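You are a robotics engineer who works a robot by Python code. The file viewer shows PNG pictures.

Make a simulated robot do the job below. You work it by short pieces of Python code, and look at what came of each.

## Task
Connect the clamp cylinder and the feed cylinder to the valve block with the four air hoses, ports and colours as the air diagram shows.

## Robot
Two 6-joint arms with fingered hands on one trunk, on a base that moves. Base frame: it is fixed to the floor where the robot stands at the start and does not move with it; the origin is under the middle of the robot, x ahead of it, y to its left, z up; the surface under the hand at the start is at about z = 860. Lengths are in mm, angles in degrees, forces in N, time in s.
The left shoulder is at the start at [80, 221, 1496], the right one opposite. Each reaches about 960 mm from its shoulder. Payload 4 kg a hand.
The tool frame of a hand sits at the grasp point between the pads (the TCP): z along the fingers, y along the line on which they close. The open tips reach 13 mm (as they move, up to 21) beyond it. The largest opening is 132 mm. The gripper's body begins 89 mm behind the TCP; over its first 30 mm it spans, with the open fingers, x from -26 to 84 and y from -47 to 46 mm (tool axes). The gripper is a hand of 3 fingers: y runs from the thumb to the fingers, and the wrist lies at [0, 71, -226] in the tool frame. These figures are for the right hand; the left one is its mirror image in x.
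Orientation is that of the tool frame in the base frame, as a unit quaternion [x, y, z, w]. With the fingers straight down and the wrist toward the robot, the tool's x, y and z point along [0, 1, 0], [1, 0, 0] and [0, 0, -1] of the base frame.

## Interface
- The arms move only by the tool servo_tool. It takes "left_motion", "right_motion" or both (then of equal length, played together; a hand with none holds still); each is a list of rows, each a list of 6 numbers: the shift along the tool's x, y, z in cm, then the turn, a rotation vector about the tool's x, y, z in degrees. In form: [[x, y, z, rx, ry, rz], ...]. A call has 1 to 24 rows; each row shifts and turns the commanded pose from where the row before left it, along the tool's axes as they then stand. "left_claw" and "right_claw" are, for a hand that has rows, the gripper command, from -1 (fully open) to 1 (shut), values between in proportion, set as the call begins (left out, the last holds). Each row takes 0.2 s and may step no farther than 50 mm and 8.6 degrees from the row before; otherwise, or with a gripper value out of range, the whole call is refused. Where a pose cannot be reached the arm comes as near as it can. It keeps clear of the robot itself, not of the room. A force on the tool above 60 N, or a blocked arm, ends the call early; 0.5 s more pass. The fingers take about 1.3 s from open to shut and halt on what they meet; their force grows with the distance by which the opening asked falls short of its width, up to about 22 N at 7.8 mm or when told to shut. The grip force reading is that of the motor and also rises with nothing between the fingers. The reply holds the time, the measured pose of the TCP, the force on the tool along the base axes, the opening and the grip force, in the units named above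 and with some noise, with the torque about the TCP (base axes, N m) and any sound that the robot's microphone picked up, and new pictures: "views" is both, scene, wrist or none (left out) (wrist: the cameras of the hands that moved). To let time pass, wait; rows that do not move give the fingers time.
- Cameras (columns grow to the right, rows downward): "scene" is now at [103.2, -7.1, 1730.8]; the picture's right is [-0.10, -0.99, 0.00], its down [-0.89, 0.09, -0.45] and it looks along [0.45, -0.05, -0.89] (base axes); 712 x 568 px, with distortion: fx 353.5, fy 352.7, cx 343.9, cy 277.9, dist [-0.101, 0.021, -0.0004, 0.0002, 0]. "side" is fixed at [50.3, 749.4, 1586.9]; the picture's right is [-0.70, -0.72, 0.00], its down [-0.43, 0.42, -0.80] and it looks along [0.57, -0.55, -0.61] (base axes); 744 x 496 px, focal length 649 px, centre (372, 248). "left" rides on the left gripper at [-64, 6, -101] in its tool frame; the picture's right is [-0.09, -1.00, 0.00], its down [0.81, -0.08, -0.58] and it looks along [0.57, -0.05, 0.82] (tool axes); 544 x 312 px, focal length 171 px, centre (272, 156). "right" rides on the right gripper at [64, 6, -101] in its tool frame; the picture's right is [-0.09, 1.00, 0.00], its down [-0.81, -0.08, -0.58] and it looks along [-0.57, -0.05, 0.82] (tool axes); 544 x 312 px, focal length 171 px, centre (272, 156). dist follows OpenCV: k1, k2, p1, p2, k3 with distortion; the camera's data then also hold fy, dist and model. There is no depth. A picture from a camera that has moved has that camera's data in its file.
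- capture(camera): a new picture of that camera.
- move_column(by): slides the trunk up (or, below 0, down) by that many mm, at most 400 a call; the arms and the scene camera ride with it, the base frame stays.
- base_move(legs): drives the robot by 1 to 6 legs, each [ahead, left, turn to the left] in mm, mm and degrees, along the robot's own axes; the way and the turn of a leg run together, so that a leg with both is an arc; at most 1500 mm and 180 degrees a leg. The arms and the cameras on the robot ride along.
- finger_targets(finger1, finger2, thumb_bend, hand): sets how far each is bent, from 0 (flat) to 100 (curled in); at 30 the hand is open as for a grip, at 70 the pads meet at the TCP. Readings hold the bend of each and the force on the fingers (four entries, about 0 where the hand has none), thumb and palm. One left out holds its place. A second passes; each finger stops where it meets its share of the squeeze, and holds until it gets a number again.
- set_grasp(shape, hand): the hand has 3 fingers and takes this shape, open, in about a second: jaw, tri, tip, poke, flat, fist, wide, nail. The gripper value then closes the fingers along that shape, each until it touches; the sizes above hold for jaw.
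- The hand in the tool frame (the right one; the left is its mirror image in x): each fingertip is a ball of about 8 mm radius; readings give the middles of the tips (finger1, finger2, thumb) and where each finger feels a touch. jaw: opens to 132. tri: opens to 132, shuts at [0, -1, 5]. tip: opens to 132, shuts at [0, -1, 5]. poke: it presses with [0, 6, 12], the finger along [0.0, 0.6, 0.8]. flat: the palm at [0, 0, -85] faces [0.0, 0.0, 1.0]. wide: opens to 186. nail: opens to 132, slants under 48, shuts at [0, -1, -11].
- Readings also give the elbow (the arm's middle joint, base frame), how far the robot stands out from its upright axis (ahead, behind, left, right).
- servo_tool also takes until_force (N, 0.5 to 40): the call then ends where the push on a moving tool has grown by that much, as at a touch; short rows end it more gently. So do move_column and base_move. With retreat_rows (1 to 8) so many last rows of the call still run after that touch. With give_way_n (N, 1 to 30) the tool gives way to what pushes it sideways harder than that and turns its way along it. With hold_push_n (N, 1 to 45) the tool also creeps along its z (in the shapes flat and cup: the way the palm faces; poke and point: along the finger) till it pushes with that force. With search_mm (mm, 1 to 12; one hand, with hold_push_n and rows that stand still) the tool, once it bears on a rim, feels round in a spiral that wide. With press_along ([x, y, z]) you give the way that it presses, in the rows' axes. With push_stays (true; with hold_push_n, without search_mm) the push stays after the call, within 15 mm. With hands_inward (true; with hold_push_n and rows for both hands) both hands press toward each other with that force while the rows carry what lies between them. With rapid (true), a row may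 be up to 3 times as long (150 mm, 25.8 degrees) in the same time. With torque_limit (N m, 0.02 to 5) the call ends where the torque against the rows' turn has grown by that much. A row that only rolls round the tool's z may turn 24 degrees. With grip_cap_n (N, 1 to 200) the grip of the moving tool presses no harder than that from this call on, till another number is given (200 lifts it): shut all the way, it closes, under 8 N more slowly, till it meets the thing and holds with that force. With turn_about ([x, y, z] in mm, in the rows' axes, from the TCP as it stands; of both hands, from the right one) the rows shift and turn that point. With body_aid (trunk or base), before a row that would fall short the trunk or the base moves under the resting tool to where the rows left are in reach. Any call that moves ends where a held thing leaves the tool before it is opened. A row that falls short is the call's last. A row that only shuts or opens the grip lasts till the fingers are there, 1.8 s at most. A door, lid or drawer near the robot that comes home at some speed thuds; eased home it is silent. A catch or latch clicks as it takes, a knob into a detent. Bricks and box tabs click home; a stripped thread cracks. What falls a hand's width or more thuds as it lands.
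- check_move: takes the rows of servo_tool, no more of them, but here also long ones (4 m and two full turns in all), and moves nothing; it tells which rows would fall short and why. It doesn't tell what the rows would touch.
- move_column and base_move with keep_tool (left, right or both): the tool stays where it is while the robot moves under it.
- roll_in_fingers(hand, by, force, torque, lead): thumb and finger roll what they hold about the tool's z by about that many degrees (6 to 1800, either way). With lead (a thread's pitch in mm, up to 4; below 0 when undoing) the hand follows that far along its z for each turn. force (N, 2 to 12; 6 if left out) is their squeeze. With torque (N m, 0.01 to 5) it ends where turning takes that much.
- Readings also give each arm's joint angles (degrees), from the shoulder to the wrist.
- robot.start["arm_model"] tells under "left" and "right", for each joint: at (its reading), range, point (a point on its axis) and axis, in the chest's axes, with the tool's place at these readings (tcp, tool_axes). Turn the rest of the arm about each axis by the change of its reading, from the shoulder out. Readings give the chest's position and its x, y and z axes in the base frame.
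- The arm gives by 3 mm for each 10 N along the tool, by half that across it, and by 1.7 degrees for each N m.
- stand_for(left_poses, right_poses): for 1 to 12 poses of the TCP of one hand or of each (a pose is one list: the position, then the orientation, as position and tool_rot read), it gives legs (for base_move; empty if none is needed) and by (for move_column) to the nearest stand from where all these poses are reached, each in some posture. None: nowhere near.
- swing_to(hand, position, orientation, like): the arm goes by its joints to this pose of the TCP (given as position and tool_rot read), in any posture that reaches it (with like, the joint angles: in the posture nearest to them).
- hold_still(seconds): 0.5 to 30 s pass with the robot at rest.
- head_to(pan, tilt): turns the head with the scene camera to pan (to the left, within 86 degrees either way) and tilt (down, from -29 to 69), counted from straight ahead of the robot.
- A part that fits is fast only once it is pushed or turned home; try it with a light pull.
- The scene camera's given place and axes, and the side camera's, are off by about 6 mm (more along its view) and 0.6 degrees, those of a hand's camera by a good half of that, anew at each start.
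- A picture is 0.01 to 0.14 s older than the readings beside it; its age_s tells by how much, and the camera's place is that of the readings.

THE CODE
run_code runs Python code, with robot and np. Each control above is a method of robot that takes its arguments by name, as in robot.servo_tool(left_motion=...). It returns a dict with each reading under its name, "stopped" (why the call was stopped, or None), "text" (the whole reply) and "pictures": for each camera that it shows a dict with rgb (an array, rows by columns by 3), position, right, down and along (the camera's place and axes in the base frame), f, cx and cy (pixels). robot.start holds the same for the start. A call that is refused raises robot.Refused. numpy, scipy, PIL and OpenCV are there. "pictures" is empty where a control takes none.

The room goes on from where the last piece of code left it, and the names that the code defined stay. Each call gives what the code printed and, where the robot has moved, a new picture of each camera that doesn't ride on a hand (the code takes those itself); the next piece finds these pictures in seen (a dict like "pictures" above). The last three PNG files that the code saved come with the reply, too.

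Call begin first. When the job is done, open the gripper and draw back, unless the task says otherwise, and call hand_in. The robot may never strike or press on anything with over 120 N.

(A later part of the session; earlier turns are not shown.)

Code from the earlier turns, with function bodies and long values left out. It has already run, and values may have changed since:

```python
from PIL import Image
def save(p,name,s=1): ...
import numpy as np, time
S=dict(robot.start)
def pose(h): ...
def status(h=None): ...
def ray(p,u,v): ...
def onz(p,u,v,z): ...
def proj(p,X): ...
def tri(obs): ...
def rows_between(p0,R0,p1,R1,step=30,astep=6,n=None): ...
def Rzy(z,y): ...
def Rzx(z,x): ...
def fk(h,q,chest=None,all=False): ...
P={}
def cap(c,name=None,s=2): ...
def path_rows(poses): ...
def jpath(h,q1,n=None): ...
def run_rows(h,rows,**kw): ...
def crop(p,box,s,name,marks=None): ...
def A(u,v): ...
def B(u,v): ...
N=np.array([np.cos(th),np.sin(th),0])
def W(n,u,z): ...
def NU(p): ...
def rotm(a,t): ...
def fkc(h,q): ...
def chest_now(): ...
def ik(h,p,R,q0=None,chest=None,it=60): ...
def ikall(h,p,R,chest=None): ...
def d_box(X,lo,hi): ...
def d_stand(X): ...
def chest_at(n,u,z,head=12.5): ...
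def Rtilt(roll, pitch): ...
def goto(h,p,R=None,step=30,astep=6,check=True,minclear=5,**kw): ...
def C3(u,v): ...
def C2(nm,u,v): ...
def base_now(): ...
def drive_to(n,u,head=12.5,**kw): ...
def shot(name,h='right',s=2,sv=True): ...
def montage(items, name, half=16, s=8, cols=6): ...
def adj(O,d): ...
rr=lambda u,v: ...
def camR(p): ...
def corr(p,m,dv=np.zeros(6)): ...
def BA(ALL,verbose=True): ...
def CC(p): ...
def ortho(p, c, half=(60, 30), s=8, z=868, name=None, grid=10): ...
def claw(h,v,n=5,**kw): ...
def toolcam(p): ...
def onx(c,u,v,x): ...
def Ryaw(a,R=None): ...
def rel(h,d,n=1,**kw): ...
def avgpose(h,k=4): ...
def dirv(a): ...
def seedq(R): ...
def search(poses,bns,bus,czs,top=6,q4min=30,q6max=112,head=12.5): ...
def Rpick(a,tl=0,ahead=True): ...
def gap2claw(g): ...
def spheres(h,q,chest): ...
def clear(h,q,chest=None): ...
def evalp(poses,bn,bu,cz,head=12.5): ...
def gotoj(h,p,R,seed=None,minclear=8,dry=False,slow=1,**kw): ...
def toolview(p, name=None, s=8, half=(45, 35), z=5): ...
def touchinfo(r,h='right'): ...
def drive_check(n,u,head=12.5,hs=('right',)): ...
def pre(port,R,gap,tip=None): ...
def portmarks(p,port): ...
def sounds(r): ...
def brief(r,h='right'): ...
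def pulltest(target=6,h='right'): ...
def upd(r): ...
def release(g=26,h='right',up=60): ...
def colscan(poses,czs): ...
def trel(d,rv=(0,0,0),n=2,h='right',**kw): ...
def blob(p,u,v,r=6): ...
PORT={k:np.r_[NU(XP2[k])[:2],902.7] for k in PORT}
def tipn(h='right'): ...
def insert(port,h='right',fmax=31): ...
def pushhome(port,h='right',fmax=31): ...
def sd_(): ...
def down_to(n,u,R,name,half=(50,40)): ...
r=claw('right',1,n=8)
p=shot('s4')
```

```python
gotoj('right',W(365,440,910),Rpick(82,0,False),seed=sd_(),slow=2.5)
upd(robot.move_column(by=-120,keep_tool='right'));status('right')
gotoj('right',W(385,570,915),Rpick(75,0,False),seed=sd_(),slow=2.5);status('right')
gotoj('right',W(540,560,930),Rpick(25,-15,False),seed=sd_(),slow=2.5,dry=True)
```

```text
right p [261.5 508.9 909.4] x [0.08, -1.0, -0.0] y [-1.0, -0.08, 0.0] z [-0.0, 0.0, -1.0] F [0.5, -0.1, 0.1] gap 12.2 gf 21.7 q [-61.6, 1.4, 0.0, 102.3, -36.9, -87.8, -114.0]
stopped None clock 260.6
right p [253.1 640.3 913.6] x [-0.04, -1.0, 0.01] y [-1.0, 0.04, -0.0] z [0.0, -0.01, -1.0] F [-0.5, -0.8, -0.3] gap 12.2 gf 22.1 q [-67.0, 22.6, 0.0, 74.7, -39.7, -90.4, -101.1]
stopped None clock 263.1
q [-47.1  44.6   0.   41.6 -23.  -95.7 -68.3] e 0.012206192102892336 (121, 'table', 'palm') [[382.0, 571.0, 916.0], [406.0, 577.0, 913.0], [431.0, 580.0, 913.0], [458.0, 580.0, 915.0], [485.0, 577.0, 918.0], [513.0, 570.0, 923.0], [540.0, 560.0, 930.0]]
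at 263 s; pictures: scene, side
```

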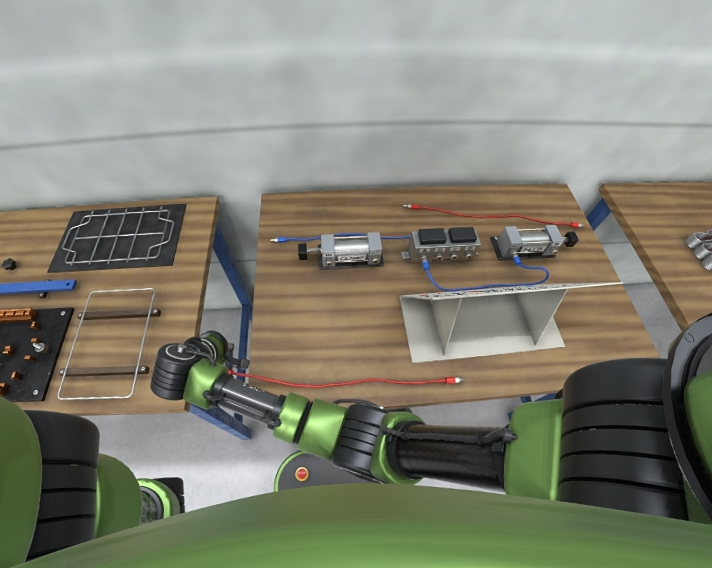

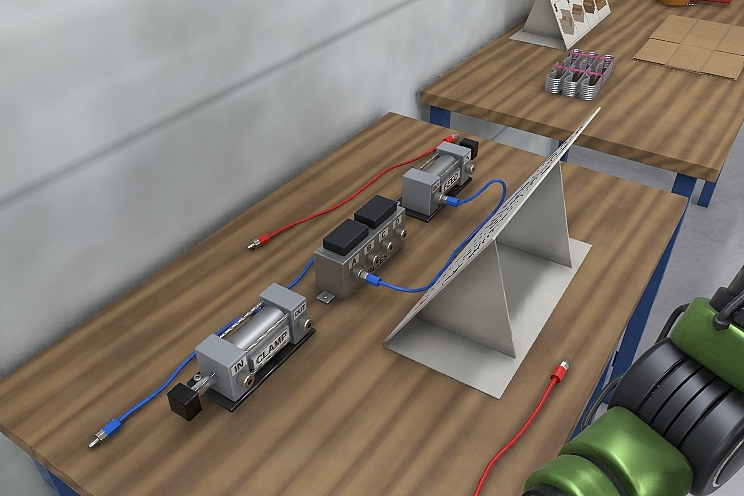

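```python
gotoj('right',W(540,560,940),Rpick(28,-15,False),seed=sd_(),slow=2.5);status('right')
gotoj('right',W(590,520,1010),Rpick(15,-20,False),seed=sd_(),slow=2.5,dry=True)
gotoj('right',W(590,520,1010),Rpick(15,-20,False),seed=sd_(),slow=2.5);status('right')
res=search([(W(625,315,910),Rpick(0,-8,False)),(W(660,315,910),Rpick(0,-8,False))],[33],[326],[1584,1550,1520,1490,1460])
```

```text
right p [405.3 662.6 940.8] x [-0.76, -0.65, -0.01] y [-0.63, 0.73, 0.26] z [-0.17, 0.2, -0.97] F [0.0, 0.0, -0.4] gap 12.2 gf 22.0 q [-47.4, 42.2, 0.0, 48.3, -23.7, -98.2, -72.3]
stopped None clock 268.2
q [ -39.5   43.7    0.    56.8  -18.9 -108.2  -70.2] e 0.006685155102099012 (126, 'stand', 'elbow') [[535.0, 559.0, 942.0], [545.0, 553.0, 953.0], [554.0, 547.0, 964.0], [564.0, 541.0, 976.0], [573.0, 534.0, 987.0], [582.0, 527.0, 999.0], [590.0, 520.0, 1010.0]]
right p [ 462.9  635.2 1009.8] x [-0.89, -0.46, 0.0] y [-0.43, 0.84, 0.34] z [-0.16, 0.3, -0.94] F [-0.2, -0.5, 0.3] gap 12.2 gf 22.6 q [-40.0, 42.8, 0.0, 58.7, -19.3, -109.4, -69.8]
stopped None clock 270.0
(74, 33, 326, 1520, [(74, [-26, 33, 48, -29, -96, -64]), (95, [-24, 43, 30, -29, -88, -61])])
(61, 33, 326, 1490, [(61, [-26, 32, 56, -29, -101, -67]), (67, [-24, 40, 42, -29, -96, -65])])
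(47, 33, 326, 1460, [(55, [-26, 31, 62, -30, -106, -70]), (47, [-24, 38, 50, -29, -101, -68])])
at 270 s; pictures: scene, side
```

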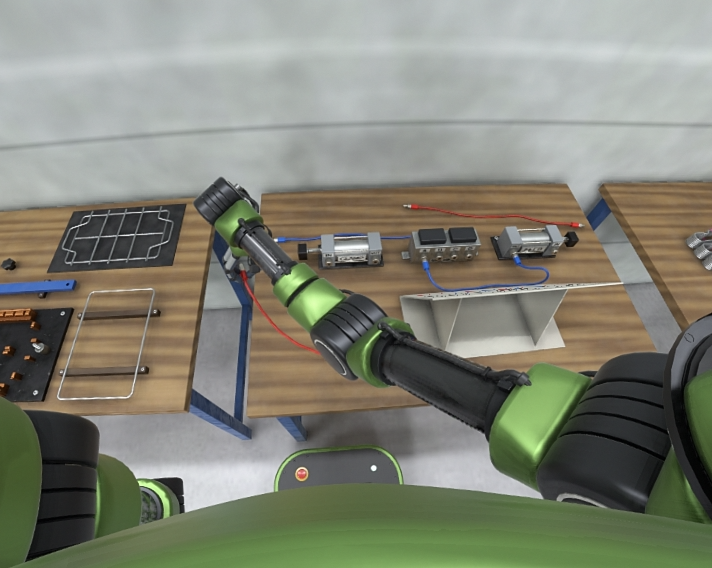

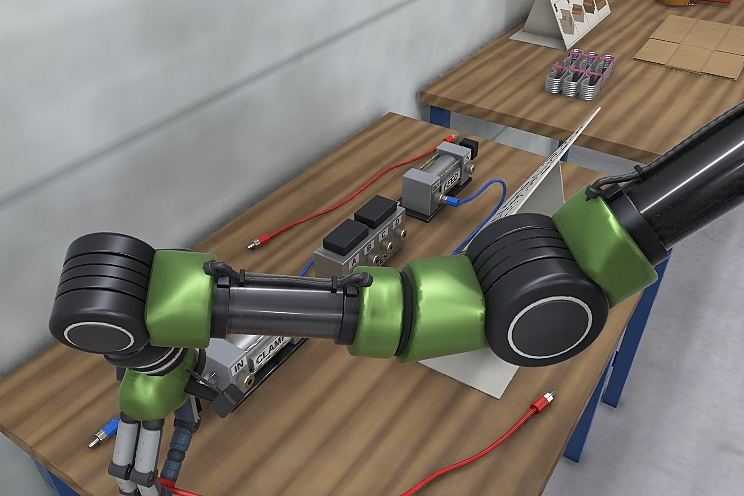

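```python
upd(robot.move_column(by=38))
TIP=np.array([-34.5,1.7,7.5]);R=Rpick(0.3,-8,False)
gotoj('right',W(630,400,990),Rpick(8,-12,False),seed=sd_(),slow=2.5)
gotoj('right',pre('cIN',R,8)+[0,0,25],R,seed=sd_(),slow=2.5)
goto('right',pre('cIN',R,7),R,step=8,minclear=3);brief(S)
p=shot('s5');toolview(p,'a.png',z=TIP[2],half=(60,25),s=9)
pp,R=pose('right');print('port in tool',R.inv().apply(W(*PORT['cIN'])-pp))
```

```text
[631.3 311.5 908.7] F [-0.3 -0.  -0.3] gap 12.2 gf 22.4 ff [10.4, 9.4] 19.8 None []
port in tool [-41.    2.8   6.5]
at 277 s; pictures: scene, side, s5.png, a.png
```

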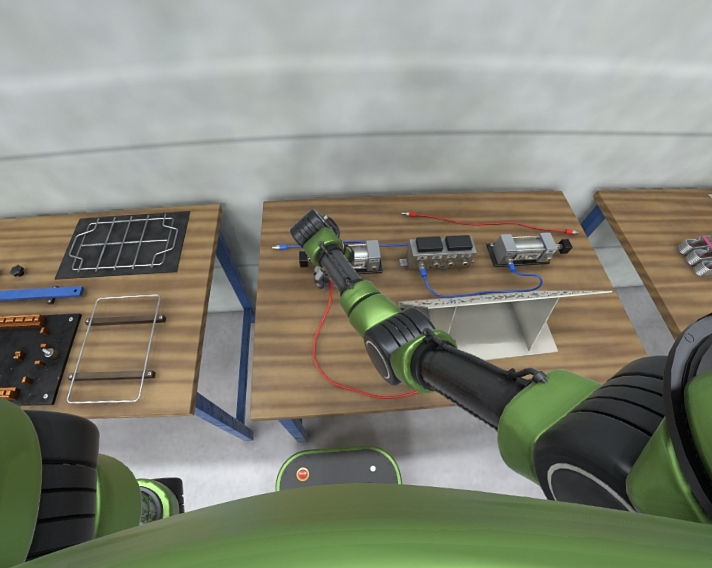

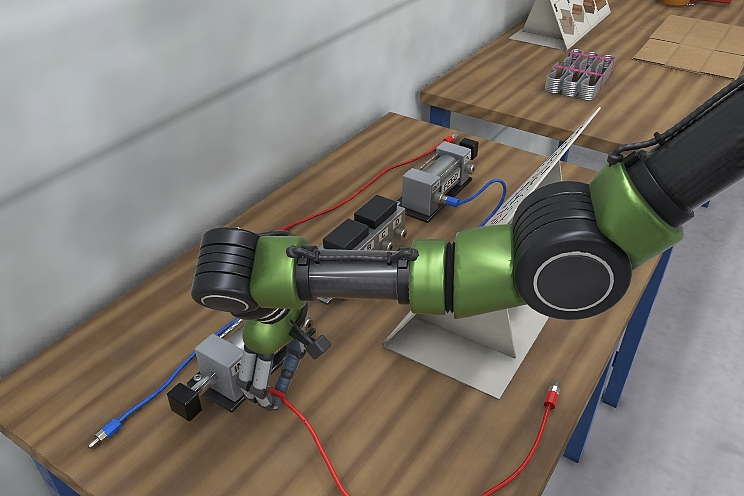

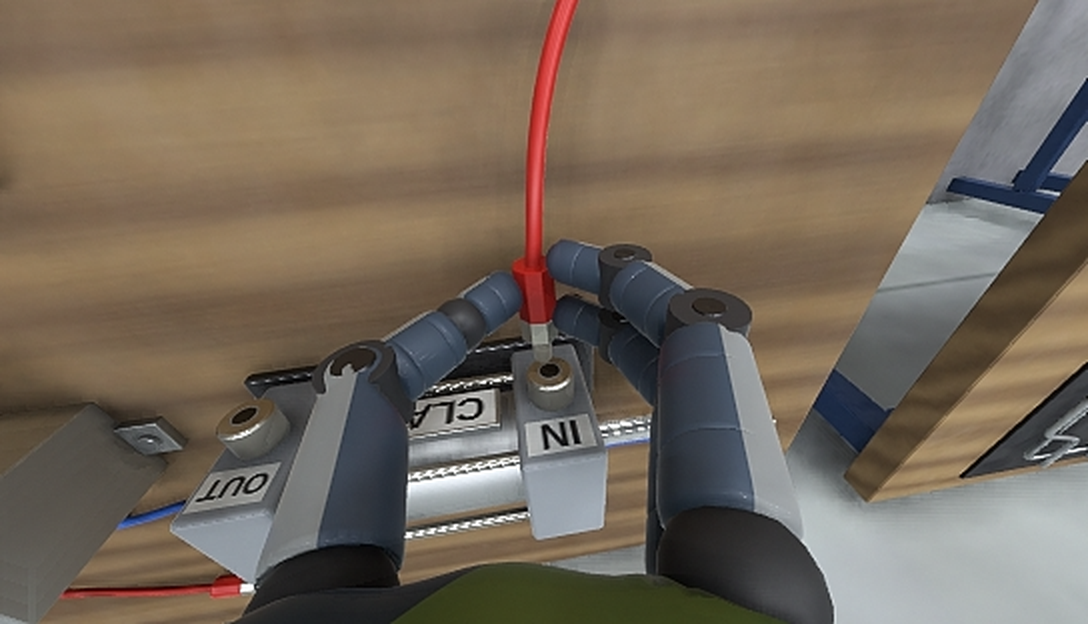

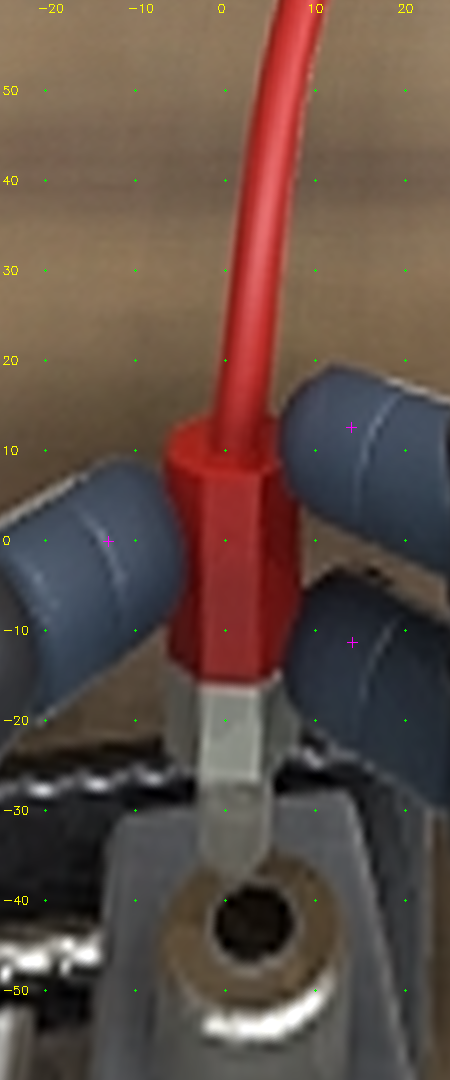

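```python
def enter(port,h='right'):
    g=PORT[port][0]-tipn(h)[0]
    r=rel(h,(g+9)*N,n=int(g+9),until_force=5);brief(r,h)
    d=tipn(h)[0]-PORT[port][0];print('depth',round(d,1));return d>2.3
trel([0,2.0,-0.8])
ok=enter('cIN')
if ok: ok=pushhome('cIN')
print(ok)
p=shot('s6',sv=False);toolview(p,'a.png',z=7,half=(55,25),s=9);touchinfo(S)
```

```text
[642.1 314.2 912.1] F [0.2 0.7 0.6] gap 12.2 gf 22.5 ff [10.3, 9.7] 20.3 stopped in row 14 (right hand): the force on the tool changed by as mu []
depth 4.2
[643.2 313.3 911. ] F [-6.2  0.1  0.3] gap 12.2 gf 21.6 ff [10.5, 9.7] 20.2 None []
[645.3 314.1 910.7] F [-6.6  1.   0.2] gap 12.2 gf 22.4 ff [10.5, 9.8] 20.2 None []
[646.3 315.4 910.4] F [-8.2 -0.4 -0.3] gap 12.2 gf 22.6 ff [10.7, 9.5] 20.8 None []
[647.6 313.  910.6] F [-12.5   0.    0.5] gap 12.2 gf 21.8 ff [10.5, 10.2] 20.5 None []
[649.  314.5 910.8] F [-15.1  -1.6   1.2] gap 12.2 gf 22.3 ff [10.6, 9.9] 20.8 None []
HEARD snap
[652.4 314.4 909.1] F [-11.6   0.1   2.3] gap 12.2 gf 22.1 ff [10.6, 10.6] 20.5 None ['heard: snap']
depth 14.4
True
[652.4 314.4 909.2] F [-10.8   0.2   1.8] M [0.01, 0.0, 0.01] gap 12.2 gf 22.3 ff [10.5, 10.5, 0.0, 0.1, 20.6, 0.0] tips [[12.5, 14.1, 3.9], [-11.4, 14.2, 4.1], [-0.2, -13.0, 4.4]] touch [[10.6, 7.8, 4.2], [-12.0, 7.5, 3.6], [0.2, -6.0, 3.7]] | None []
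at 286 s; pictures: scene, side, a.png
```

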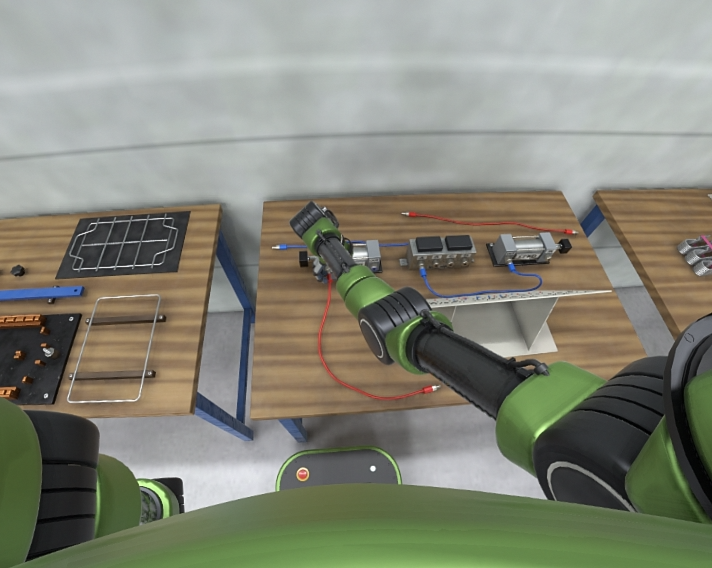

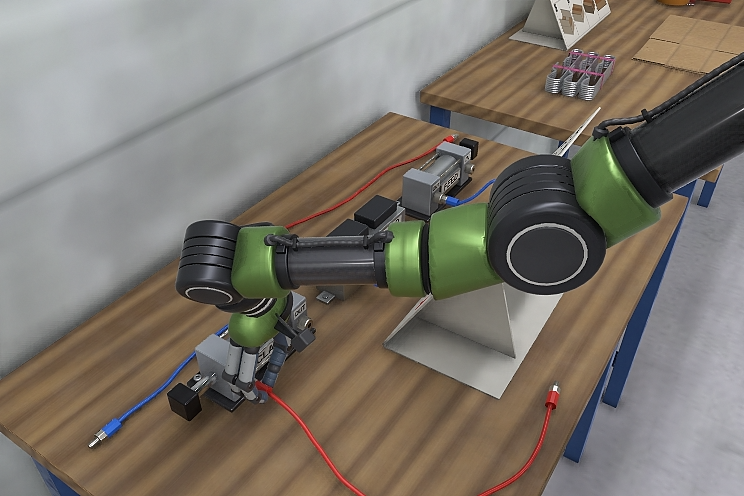

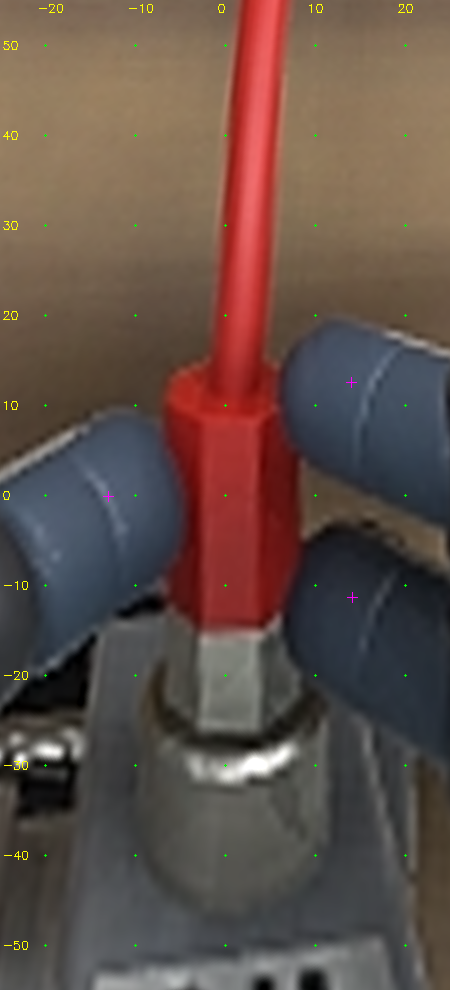

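```python
pulltest();release(up=70)
upd(robot.move_column(by=float(S['trunk travel left (down, up)'][1])-1))
print(NU(onz(seen['side'],551,399,867)),NU(onz(seen['side'],556,383,867)),NU(onz(seen['scene'],428,390,867)),NU(onz(seen['scene'],440,386,867)))
for d in [-65,-75]:
    q,e=ik('right',W(330,95,925),Rpick(d,0,True),[10,-20,0,100,25,-40,140]);print(q,e,clear('right',q))
gotoj('right',W(330,100,960),Rpick(-70,0,True),seed=[10,-20,0,100,25,-40,140],dry=True)
```

```text
[651.9 314.6 909.5] F [-4.8 -1.1 -0.6] gap 12.2 gf 21.6 ff [10.3, 10.0] 20.4 None []
[651.6 314.2 911.1] F [ 3.5  1.3 -0.5] gap 12.2 gf 22.3 ff [10.1, 9.9] 19.8 None []
[651.4 314.4 911.2] F [ 4.6 -1.2 -0.2] gap 12.2 gf 22.0 ff [9.8, 9.6] 20.4 None []
[651.1 314.5 911.2] F [ 8.9 -0.7 -1.2] gap 12.2 gf 22.6 ff [9.6, 9.2] 20.4 None []
[651.5 314.4 910.9] F [2.4 1.1 0.1] gap 12.2 gf 21.8 ff [10.7, 9.9] 19.9 None []
[651.7 314.4 910.9] F [-2.5  0.4 -0.3] gap 12.2 gf 21.6 ff [10.6, 9.8] 20.2 None []
[651.5 314.4 910.8] F [ 1.  -0.6  0.7] gap 12.2 gf 21.8 ff [10.3, 9.9] 20.3 None []
[651.4 314.1 910.8] F [ 0.6 -0.   0.8] gap 25.3 gf 0.0 ff [0.0, 0.0] 0.1 None []
[647.1 313.8 930.4] F [ 0.2 -0.   0.5] gap 25.3 gf 0.0 ff [0.0, 0.1] 0.0 None []
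[639.7 314.4 980. ] F [ 0.8  0.4 -0.1] gap 25.3 gf 0.1 ff [0.0, 0.0] 0.0 None []
[329.4  84.  867. ] [334.1  52.2 867. ] [337.2  96.3 867. ] [344.1  64.2 867. ]
[ 15.1 -32.3   0.  111.9  31.9 -51.7 126.1] 0.0006130779270224296 (30, 'stand', 'cam')
[ 11.3 -33.3   0.  112.4  23.9 -44.9 141.8] 0.006682257059820274 (35, 'stand', 'palm')
q [ 11.5 -34.3   0.  118.9  25.3 -51.9 138.7] e 0.1793265221375974 (-47, 'stand', 'j7') [[639.0, 313.0, 1067.0], [666.0, 263.0, 1019.0], [660.0, 188.0, 997.0], [606.0, 105.0, 981.0], [512.0, 50.0, 961.0], [407.0, 49.0, 946.0], [330.0, 100.0, 960.0]]
at 297 s; pictures: scene, side
```

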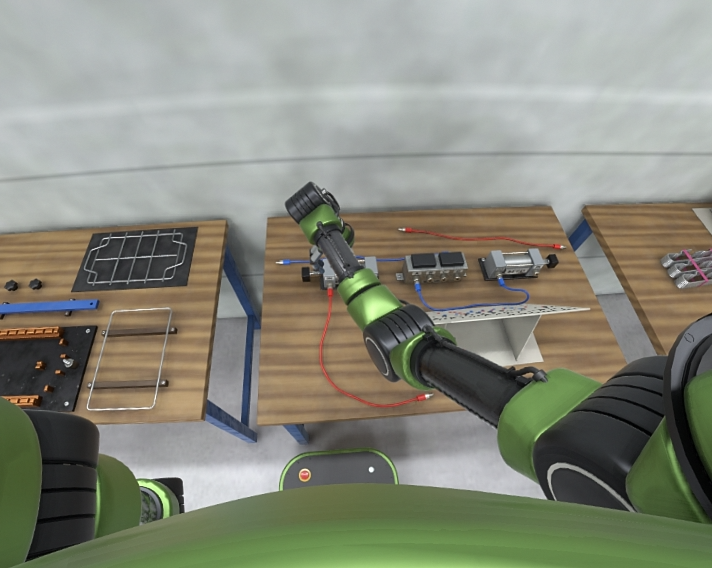

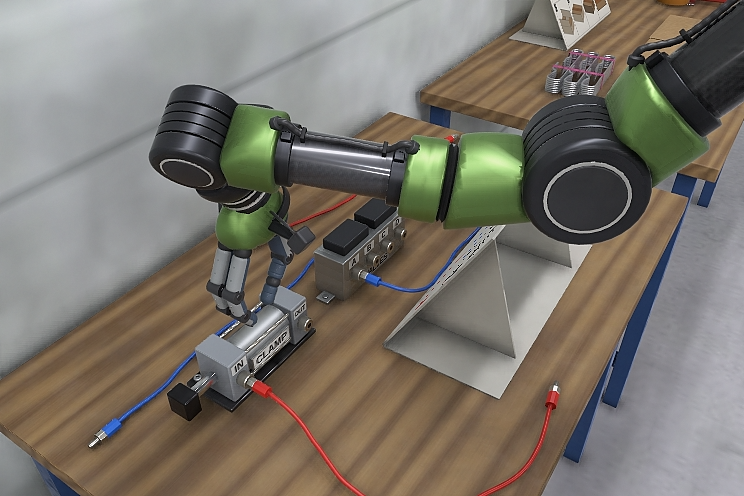

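```python
gotoj('right',W(560,330,1050),Rpick(0,-5,True),seed=[-20,20,0,70,35,-85,90]);status('right')
gotoj('right',W(400,290,1030),Rpick(-35,0,True),seed=sd_());status('right')
gotoj('right',W(310,190,1000),Rpick(-55,0,True),seed=sd_(),dry=True)
gotoj('right',W(310,190,1000),Rpick(-55,0,True),seed=sd_());status('right')
gotoj('right',W(328,90,925),Rpick(-78,0,True),seed=sd_(),dry=True)
```

```text
right p [ 473.   440.7 1051.9] x [0.98, 0.22, -0.0] y [0.22, -0.97, 0.08] z [0.02, -0.08, -1.0] F [1.8, 1.0, -0.4] gap 25.3 gf 0.0 q [-20.6, 15.3, 0.0, 89.1, 32.6, -90.3, 115.0]
stopped None clock 304.1
right p [ 328.6  368.8 1030.2] x [0.93, -0.38, 0.0] y [-0.38, -0.93, -0.0] z [0.0, -0.0, -1.0] F [0.4, -0.3, 1.0] gap 25.3 gf 0.0 q [-26.6, -15.4, 0.0, 118.6, 19.2, -67.9, 149.9]
stopped None clock 305.8
q [-16.1 -36.4   0.  126.4  15.3 -52.7 156. ] e 0.027528626940022297 (37, 'stand', 'cam') [[399.0, 290.0, 1032.0], [386.0, 271.0, 1023.0], [372.0, 253.0, 1016.0], [358.0, 236.0, 1010.0], [343.0, 219.0, 1005.0], [327.0, 204.0, 1002.0], [310.0, 190.0, 1000.0]]
right p [262.4 254.3 999.8] x [0.73, -0.68, -0.01] y [-0.68, -0.73, -0.0] z [-0.0, 0.01, -1.0] F [-0.6, 0.5, -0.5] gap 25.3 gf 0.2 q [-16.7, -36.8, 0.0, 126.9, 14.8, -52.5, 157.1]
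stopped None clock 307.2
q [ 12.1 -33.3   0.  112.6  22.1 -44.3 144.9] e 0.09097469338566808 (32, 'stand', 'finger') [[307.0, 191.0, 1000.0], [314.0, 176.0, 987.0], [320.0, 160.0, 974.0], [325.0, 143.0, 962.0], [327.0, 125.0, 950.0], [329.0, 108.0, 937.0], [328.0, 90.0, 925.0]]
at 307 s; pictures: scene, side
```

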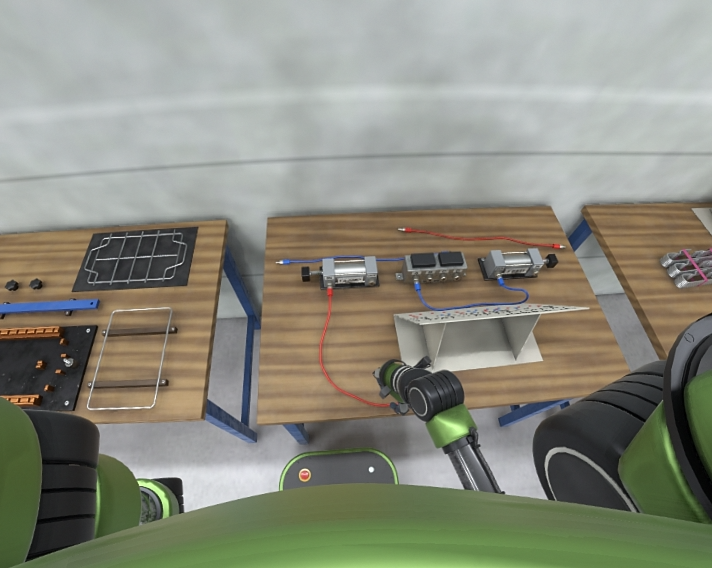

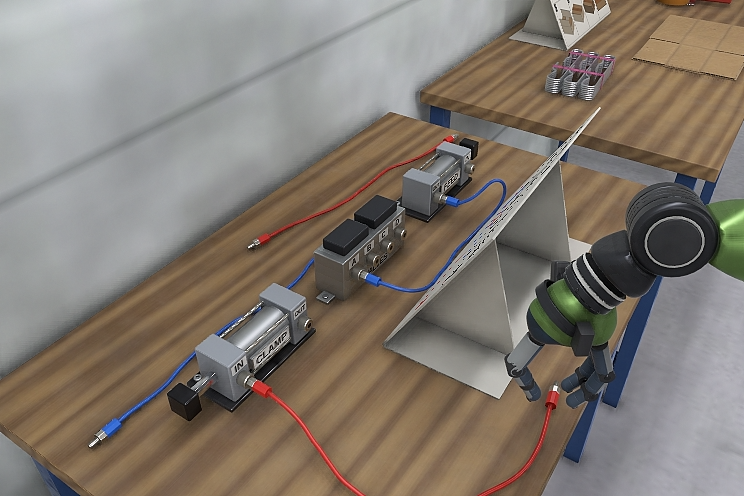

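```python
gotoj('right',W(328,90,920),Rpick(-78,0,True),seed=sd_(),right_claw=gap2claw(34));status('right')
p=shot('s7');ortho(p,(330,85),half=(65,50),s=7,z=867.3,name='a.png');
```

```text
right p [300.8 159.1 919.8] x [0.41, -0.91, 0.01] y [-0.91, -0.41, -0.0] z [0.01, -0.01, -1.0] F [0.5, -0.3, 0.6] gap 32.6 gf 0.1 q [11.9, -33.9, 0.0, 112.1, 22.3, -42.5, 144.2]
stopped None clock 308.7
at 309 s; pictures: scene, side, s7.png, a.png
```

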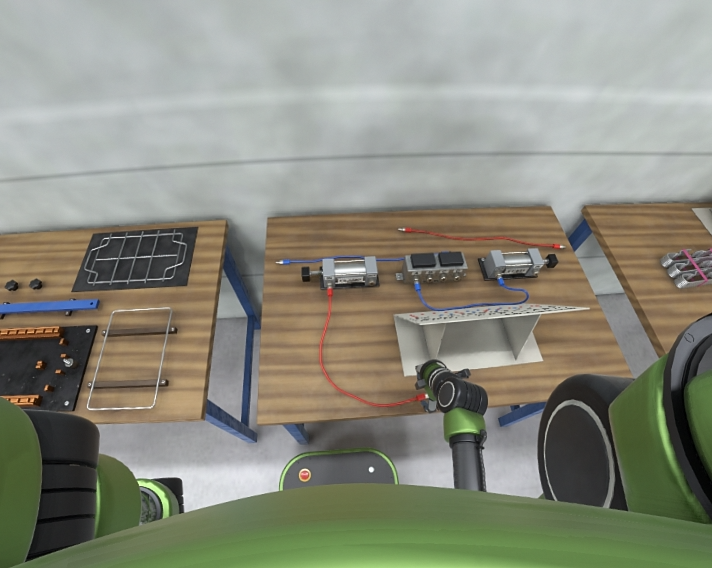

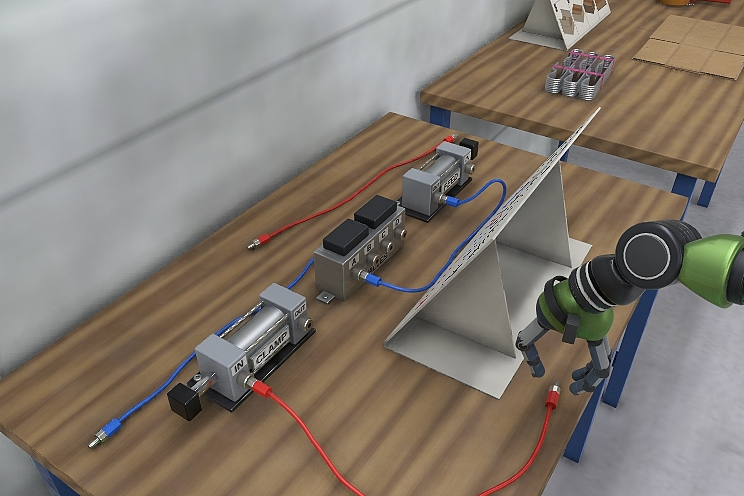

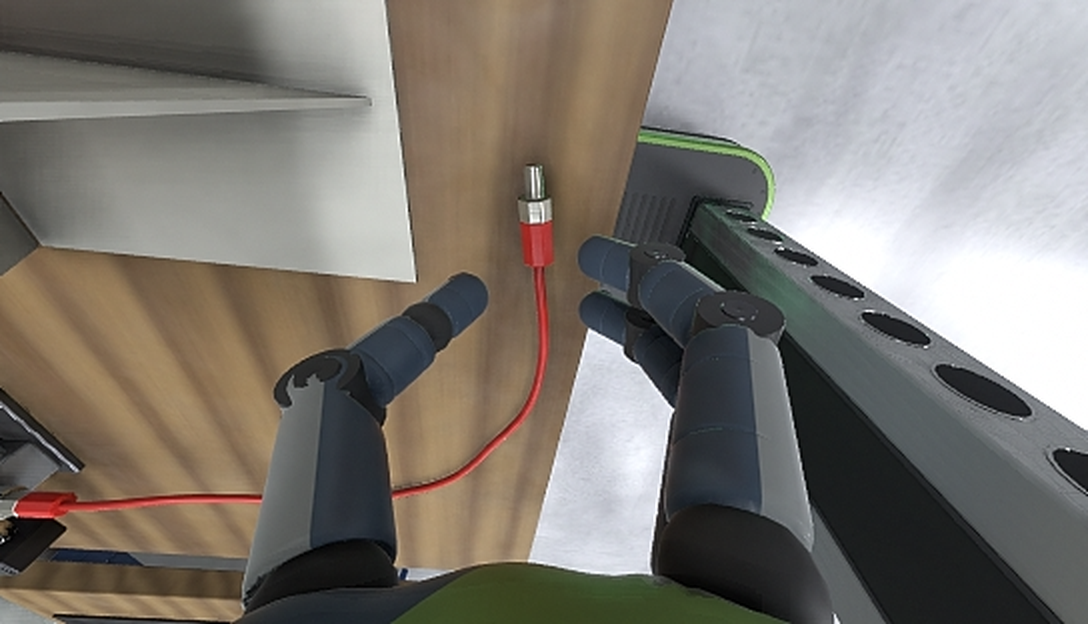

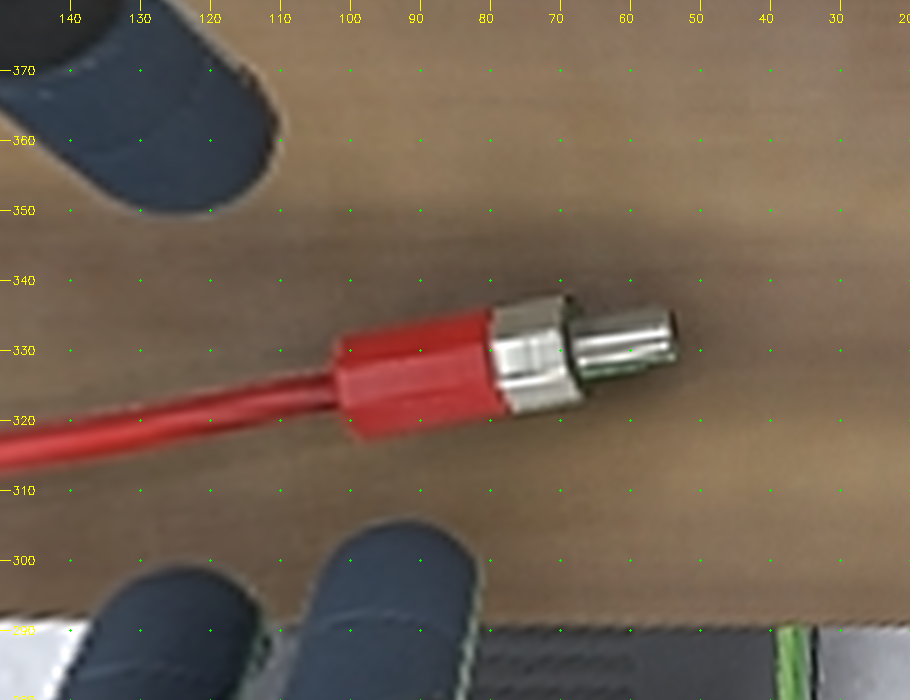

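```python
down_to(326.5,89.3,Rpick(-80.5,0,True),'s8');
```

```text
[326.7  88.2 876.4] F [-0.7  0.2  0.6] gap 34.0 gf 0.1 ff [0.2, 0.0] 0.1 stopped in row 10 (right hand): the force on the tool changed by as mu []
at 314 s; pictures: scene, side, a.png
```

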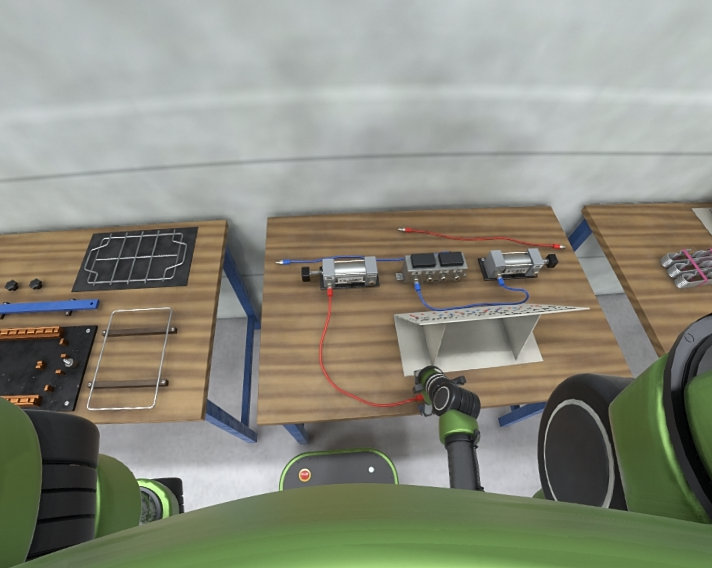

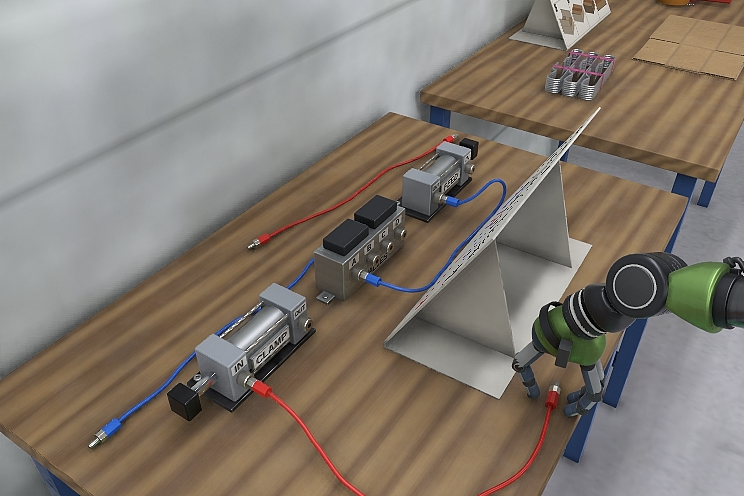

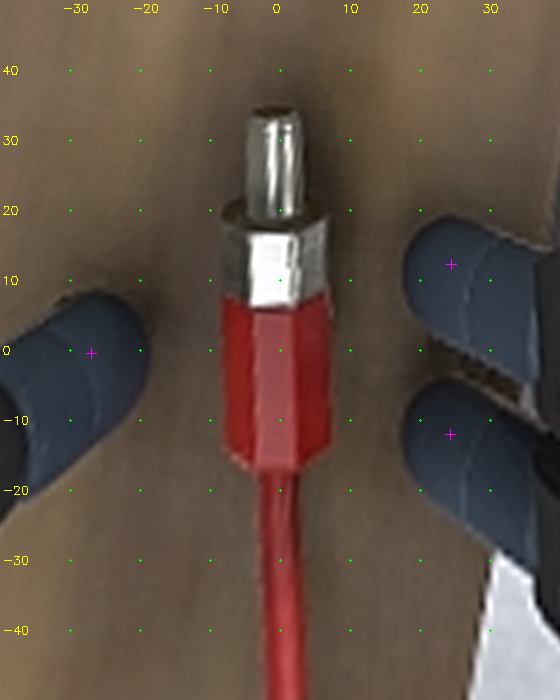

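```python
trel([-1.8,-0.4,-0.3])
r=claw('right',1,n=8);touchinfo(r)
p=shot('s9',sv=False)
goto('right',W(328,100,915),Rpick(-78,0,True),step=10)
gotoj('right',W(345,215,950),Rpick(-50,0,True),seed=sd_(),slow=2.5);brief(S)
gotoj('right',W(470,250,960),Rpick(-30,0,True),seed=sd_(),slow=2.5,dry=True)
p=shot('s10')
Image.fromarray(np.hstack([toolview(P[k],z=7,half=(50,25),s=7) for k in ['s9','s10']])).save('a.png')
```

```text
[326.2  90.  875.3] F [ 1.2 -0.2 -0.5] M [0.01, -0.01, 0.0] gap 11.4 gf 21.7 ff [10.9, 9.7, 0.0, 0.0, 21.2, 0.0] tips [[12.4, 11.7, 4.4], [-12.4, 12.8, 4.4], [0.2, -12.1, 2.9]] touch [[10.9, 6.9, 5.5], [-7.8, 9.3, 4.9], [0.4, -6.8, 3.1]] | None []
[343.2 214.9 948.8] F [ 0.4 -0.1 -1.1] gap 11.7 gf 15.4 ff [7.6, 7.0] 14.6 None []
q [-14.   -6.7   0.   98.7  30.7 -65.4 127.7] e 0.038606355269121435 (17, 'stand', 'wrist') [[340.0, 215.0, 952.0], [360.0, 222.0, 948.0], [380.0, 228.0, 947.0], [402.0, 234.0, 947.0], [424.0, 239.0, 950.0], [447.0, 245.0, 954.0], [470.0, 250.0, 960.0]]
at 323 s; pictures: scene, side, s10.png, a.png
```

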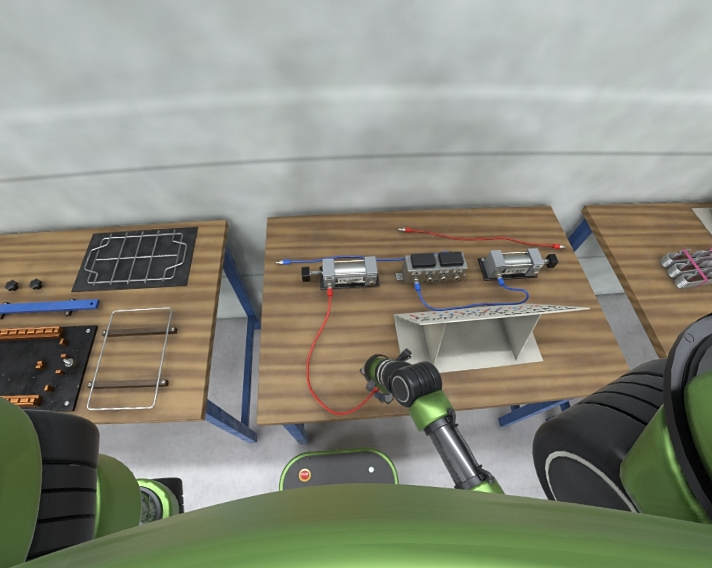

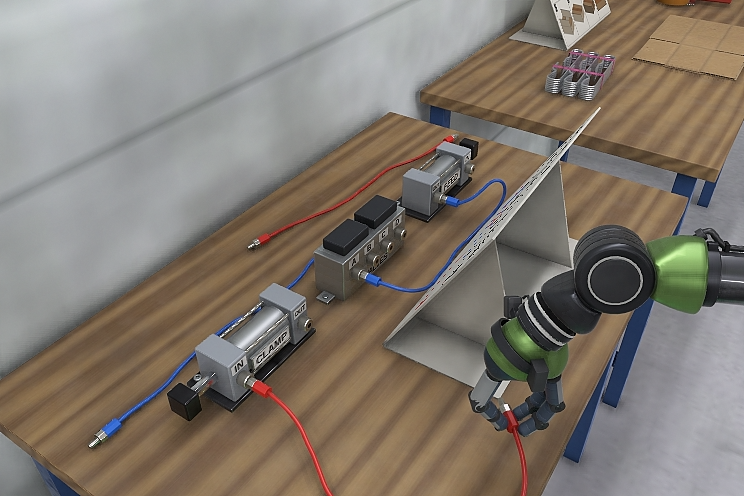

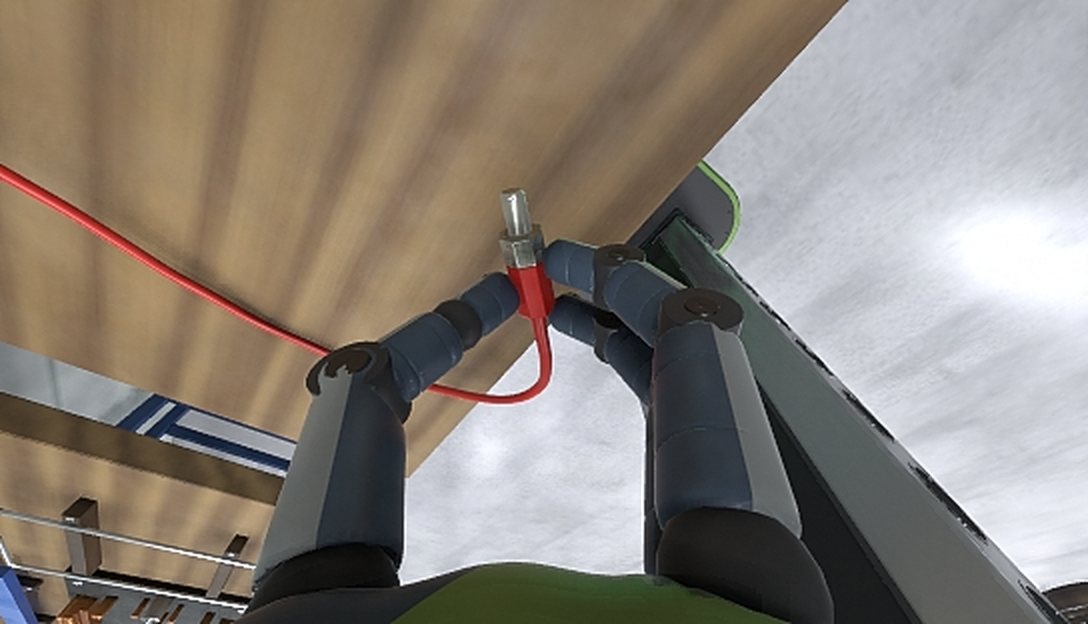

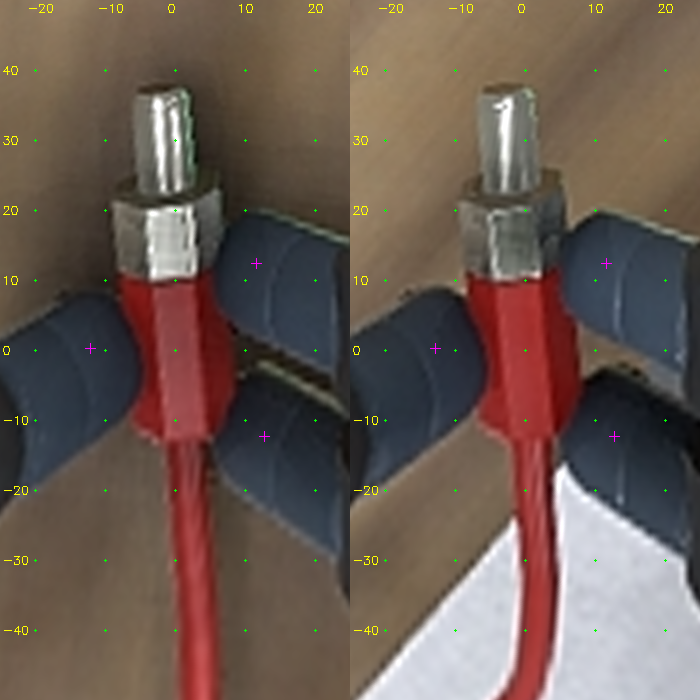

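```python
gotoj('right',W(400,290,985),Rpick(-35,0,True),seed=sd_(),slow=2.5,minclear=25)
gotoj('right',W(560,280,1000),Rpick(-25,-5,True),seed=sd_(),slow=2.5,minclear=25);brief(S)
gotoj('right',W(635,220,1000),Rpick(-20,-5,True),seed=sd_(),slow=2.5,minclear=20);brief(S);status('right')
R=Rpick(-3.5,-3,True)
res=search([(W(626,3,910),R),(W(660,3,910),R)],[25,33,40],[100,140,180,220,260],[1584])
print(drive_check(33,180))
```

```text
[560.8 281.8 999. ] F [-0.1 -0.3 -1.2] gap 11.3 gf 15.6 ff [7.3, 6.7] 13.8 None []
[633.  219.7 999.9] F [ 0.3 -0.3 -0.1] gap 11.3 gf 15.5 ff [7.3, 6.4] 13.9 None []
right p [570.4 351.5 999.9] x [0.99, -0.13, -0.0] y [-0.13, -0.99, 0.09] z [-0.02, -0.09, -1.0] F [0.4, -0.2, -0.1] gap 11.3 gf 15.5 q [-7.2, 20.3, 0.0, 73.5, 31.5, -78.2, 115.0]
stopped None clock 330.2
(12, 33, 260, 1584, [(12, [11, 27, 48, 37, -82, 75]), (45, [10, 37, 30, 38, -75, 71])])
(10, 25, 140, 1584, [(10, [-3, 27, 48, 38, -74, 85]), (45, [-2, 37, 30, 40, -68, 80])])
(10, 25, 180, 1584, [(10, [2, 26, 48, 38, -77, 82]), (45, [2, 37, 30, 40, -71, 77])])
(9, 33, 100, 1584, [(9, [-7, 25, 50, 39, -72, 89]), (39, [-7, 35, 33, 40, -67, 84])])
(9, 33, 220, 1584, [(9, [6, 25, 50, 38, -80, 79]), (38, [6, 35, 34, 39, -75, 75])])
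(9, 40, 260, 1584, [(9, [11, 25, 50, 37, -83, 75]), (37, [10, 34, 35, 38, -77, 72])])
(41, 'stand', 'fore2')
at 330 s; pictures: scene, side
```

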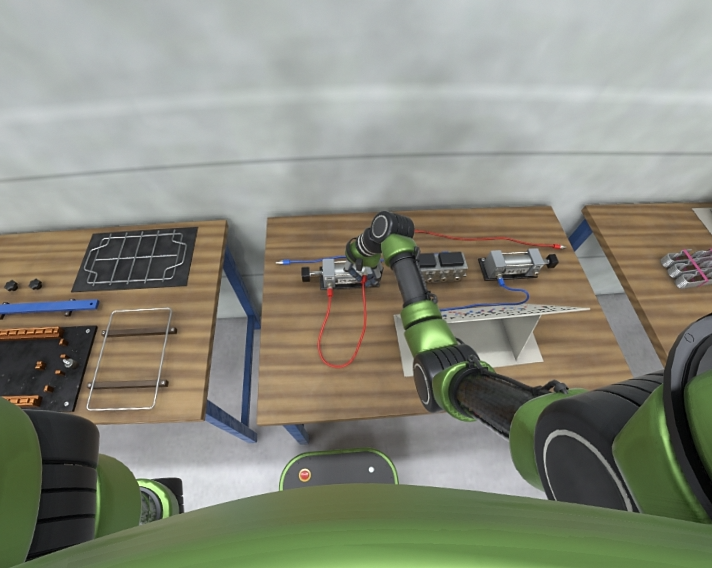

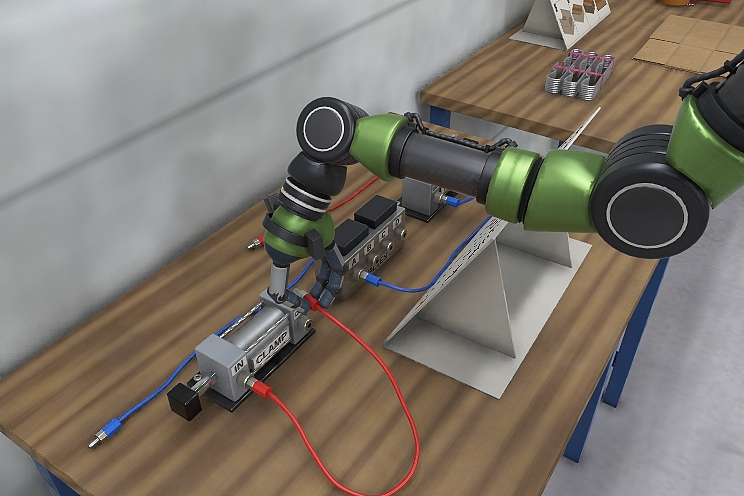

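```python
gotoj('right',W(645,170,1005),Rpick(-45,-5,True),seed=sd_(),slow=2.5,minclear=15);brief(S)
print(drive_check(33,220));drive_to(33,220);brief(S)
gotoj('right',W(635,5,975),Rpick(-25,-3,True),seed=sd_(),slow=2.5,minclear=8);brief(S)
p=shot('s11')
```

```text
[ 646.4  170.8 1005.2] F [-0.3 -0.1 -0.8] gap 11.2 gf 16.0 ff [7.9, 6.6] 14.7 None []
(43, 'stand', 'fore2')
base [ 31.7 224.4] 12.4 None
[ 646.3   64.7 1006. ] F [-1.1 -0.8  0. ] gap 11.2 gf 15.7 ff [8.0, 6.7] 14.6 None []
[635.7   4.4 974. ] F [0.7 0.6 0.4] gap 11.2 gf 15.1 ff [8.2, 6.7] 14.8 None []
at 337 s; pictures: scene, side, s11.png
```

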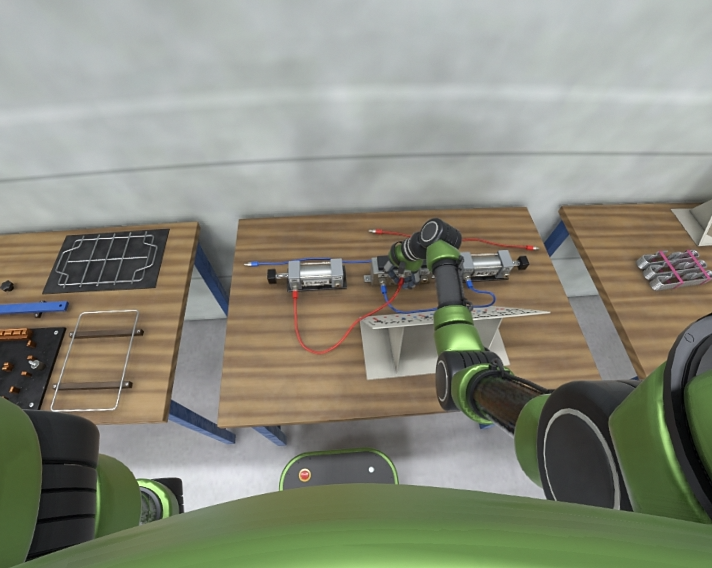

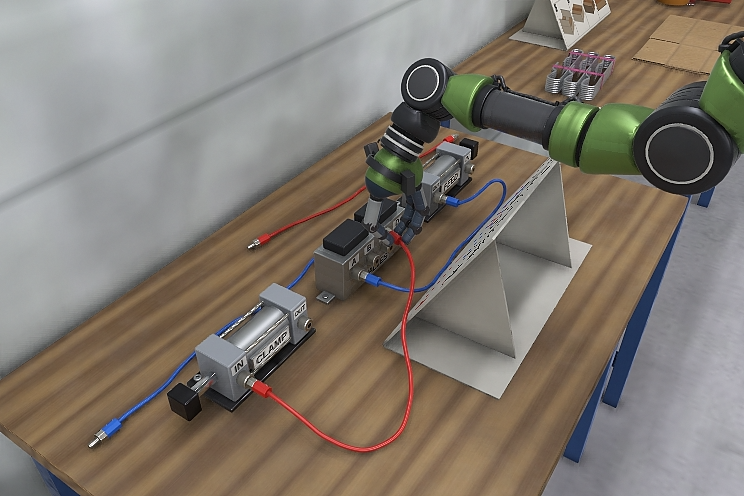

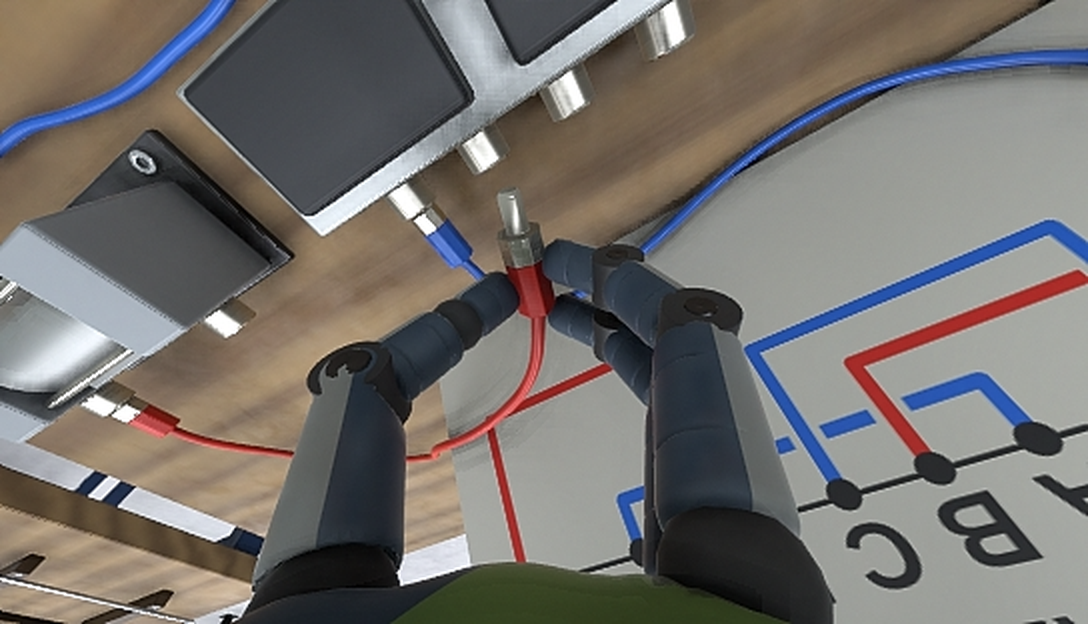

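```python
TIP=np.array([37,-2.8,7.0]);R=Rpick(-5,2,True)
gotoj('right',pre('B',R,7)+[0,0,30],R,seed=sd_(),slow=2.5,minclear=5)
goto('right',pre('B',R,6),R,step=8,minclear=3,until_force=6);brief(S)
p=shot('s12');toolview(p,'a.png',z=TIP[2],half=(65,50),s=7)
pp,R=pose('right');print('port in tool',R.inv().apply(W(*PORT['B'])-pp));touchinfo(S)
```

```text
[626.6   3.4 908.6] F [-0.4  0.5  0.4] gap 11.2 gf 15.5 ff [8.0, 6.8] 14.6 None []
port in tool [44.2 -3.5  6.2]
[626.4   3.4 908.7] F [ 0.   0.1 -0.2] M [-0.03, 0.01, -0.02] gap 11.2 gf 15.3 ff [8.1, 6.8, 0.0, 0.0, 14.5, 0.0] tips [[12.4, 11.7, 4.4], [-12.3, 11.4, 5.1], [0.6, -13.6, 3.2]] touch [[10.4, 6.1, 5.2], [-7.6, 8.9, 5.0], [1.2, -7.6, 4.7]] | None []
at 341 s; pictures: scene, side, s12.png, a.png
```

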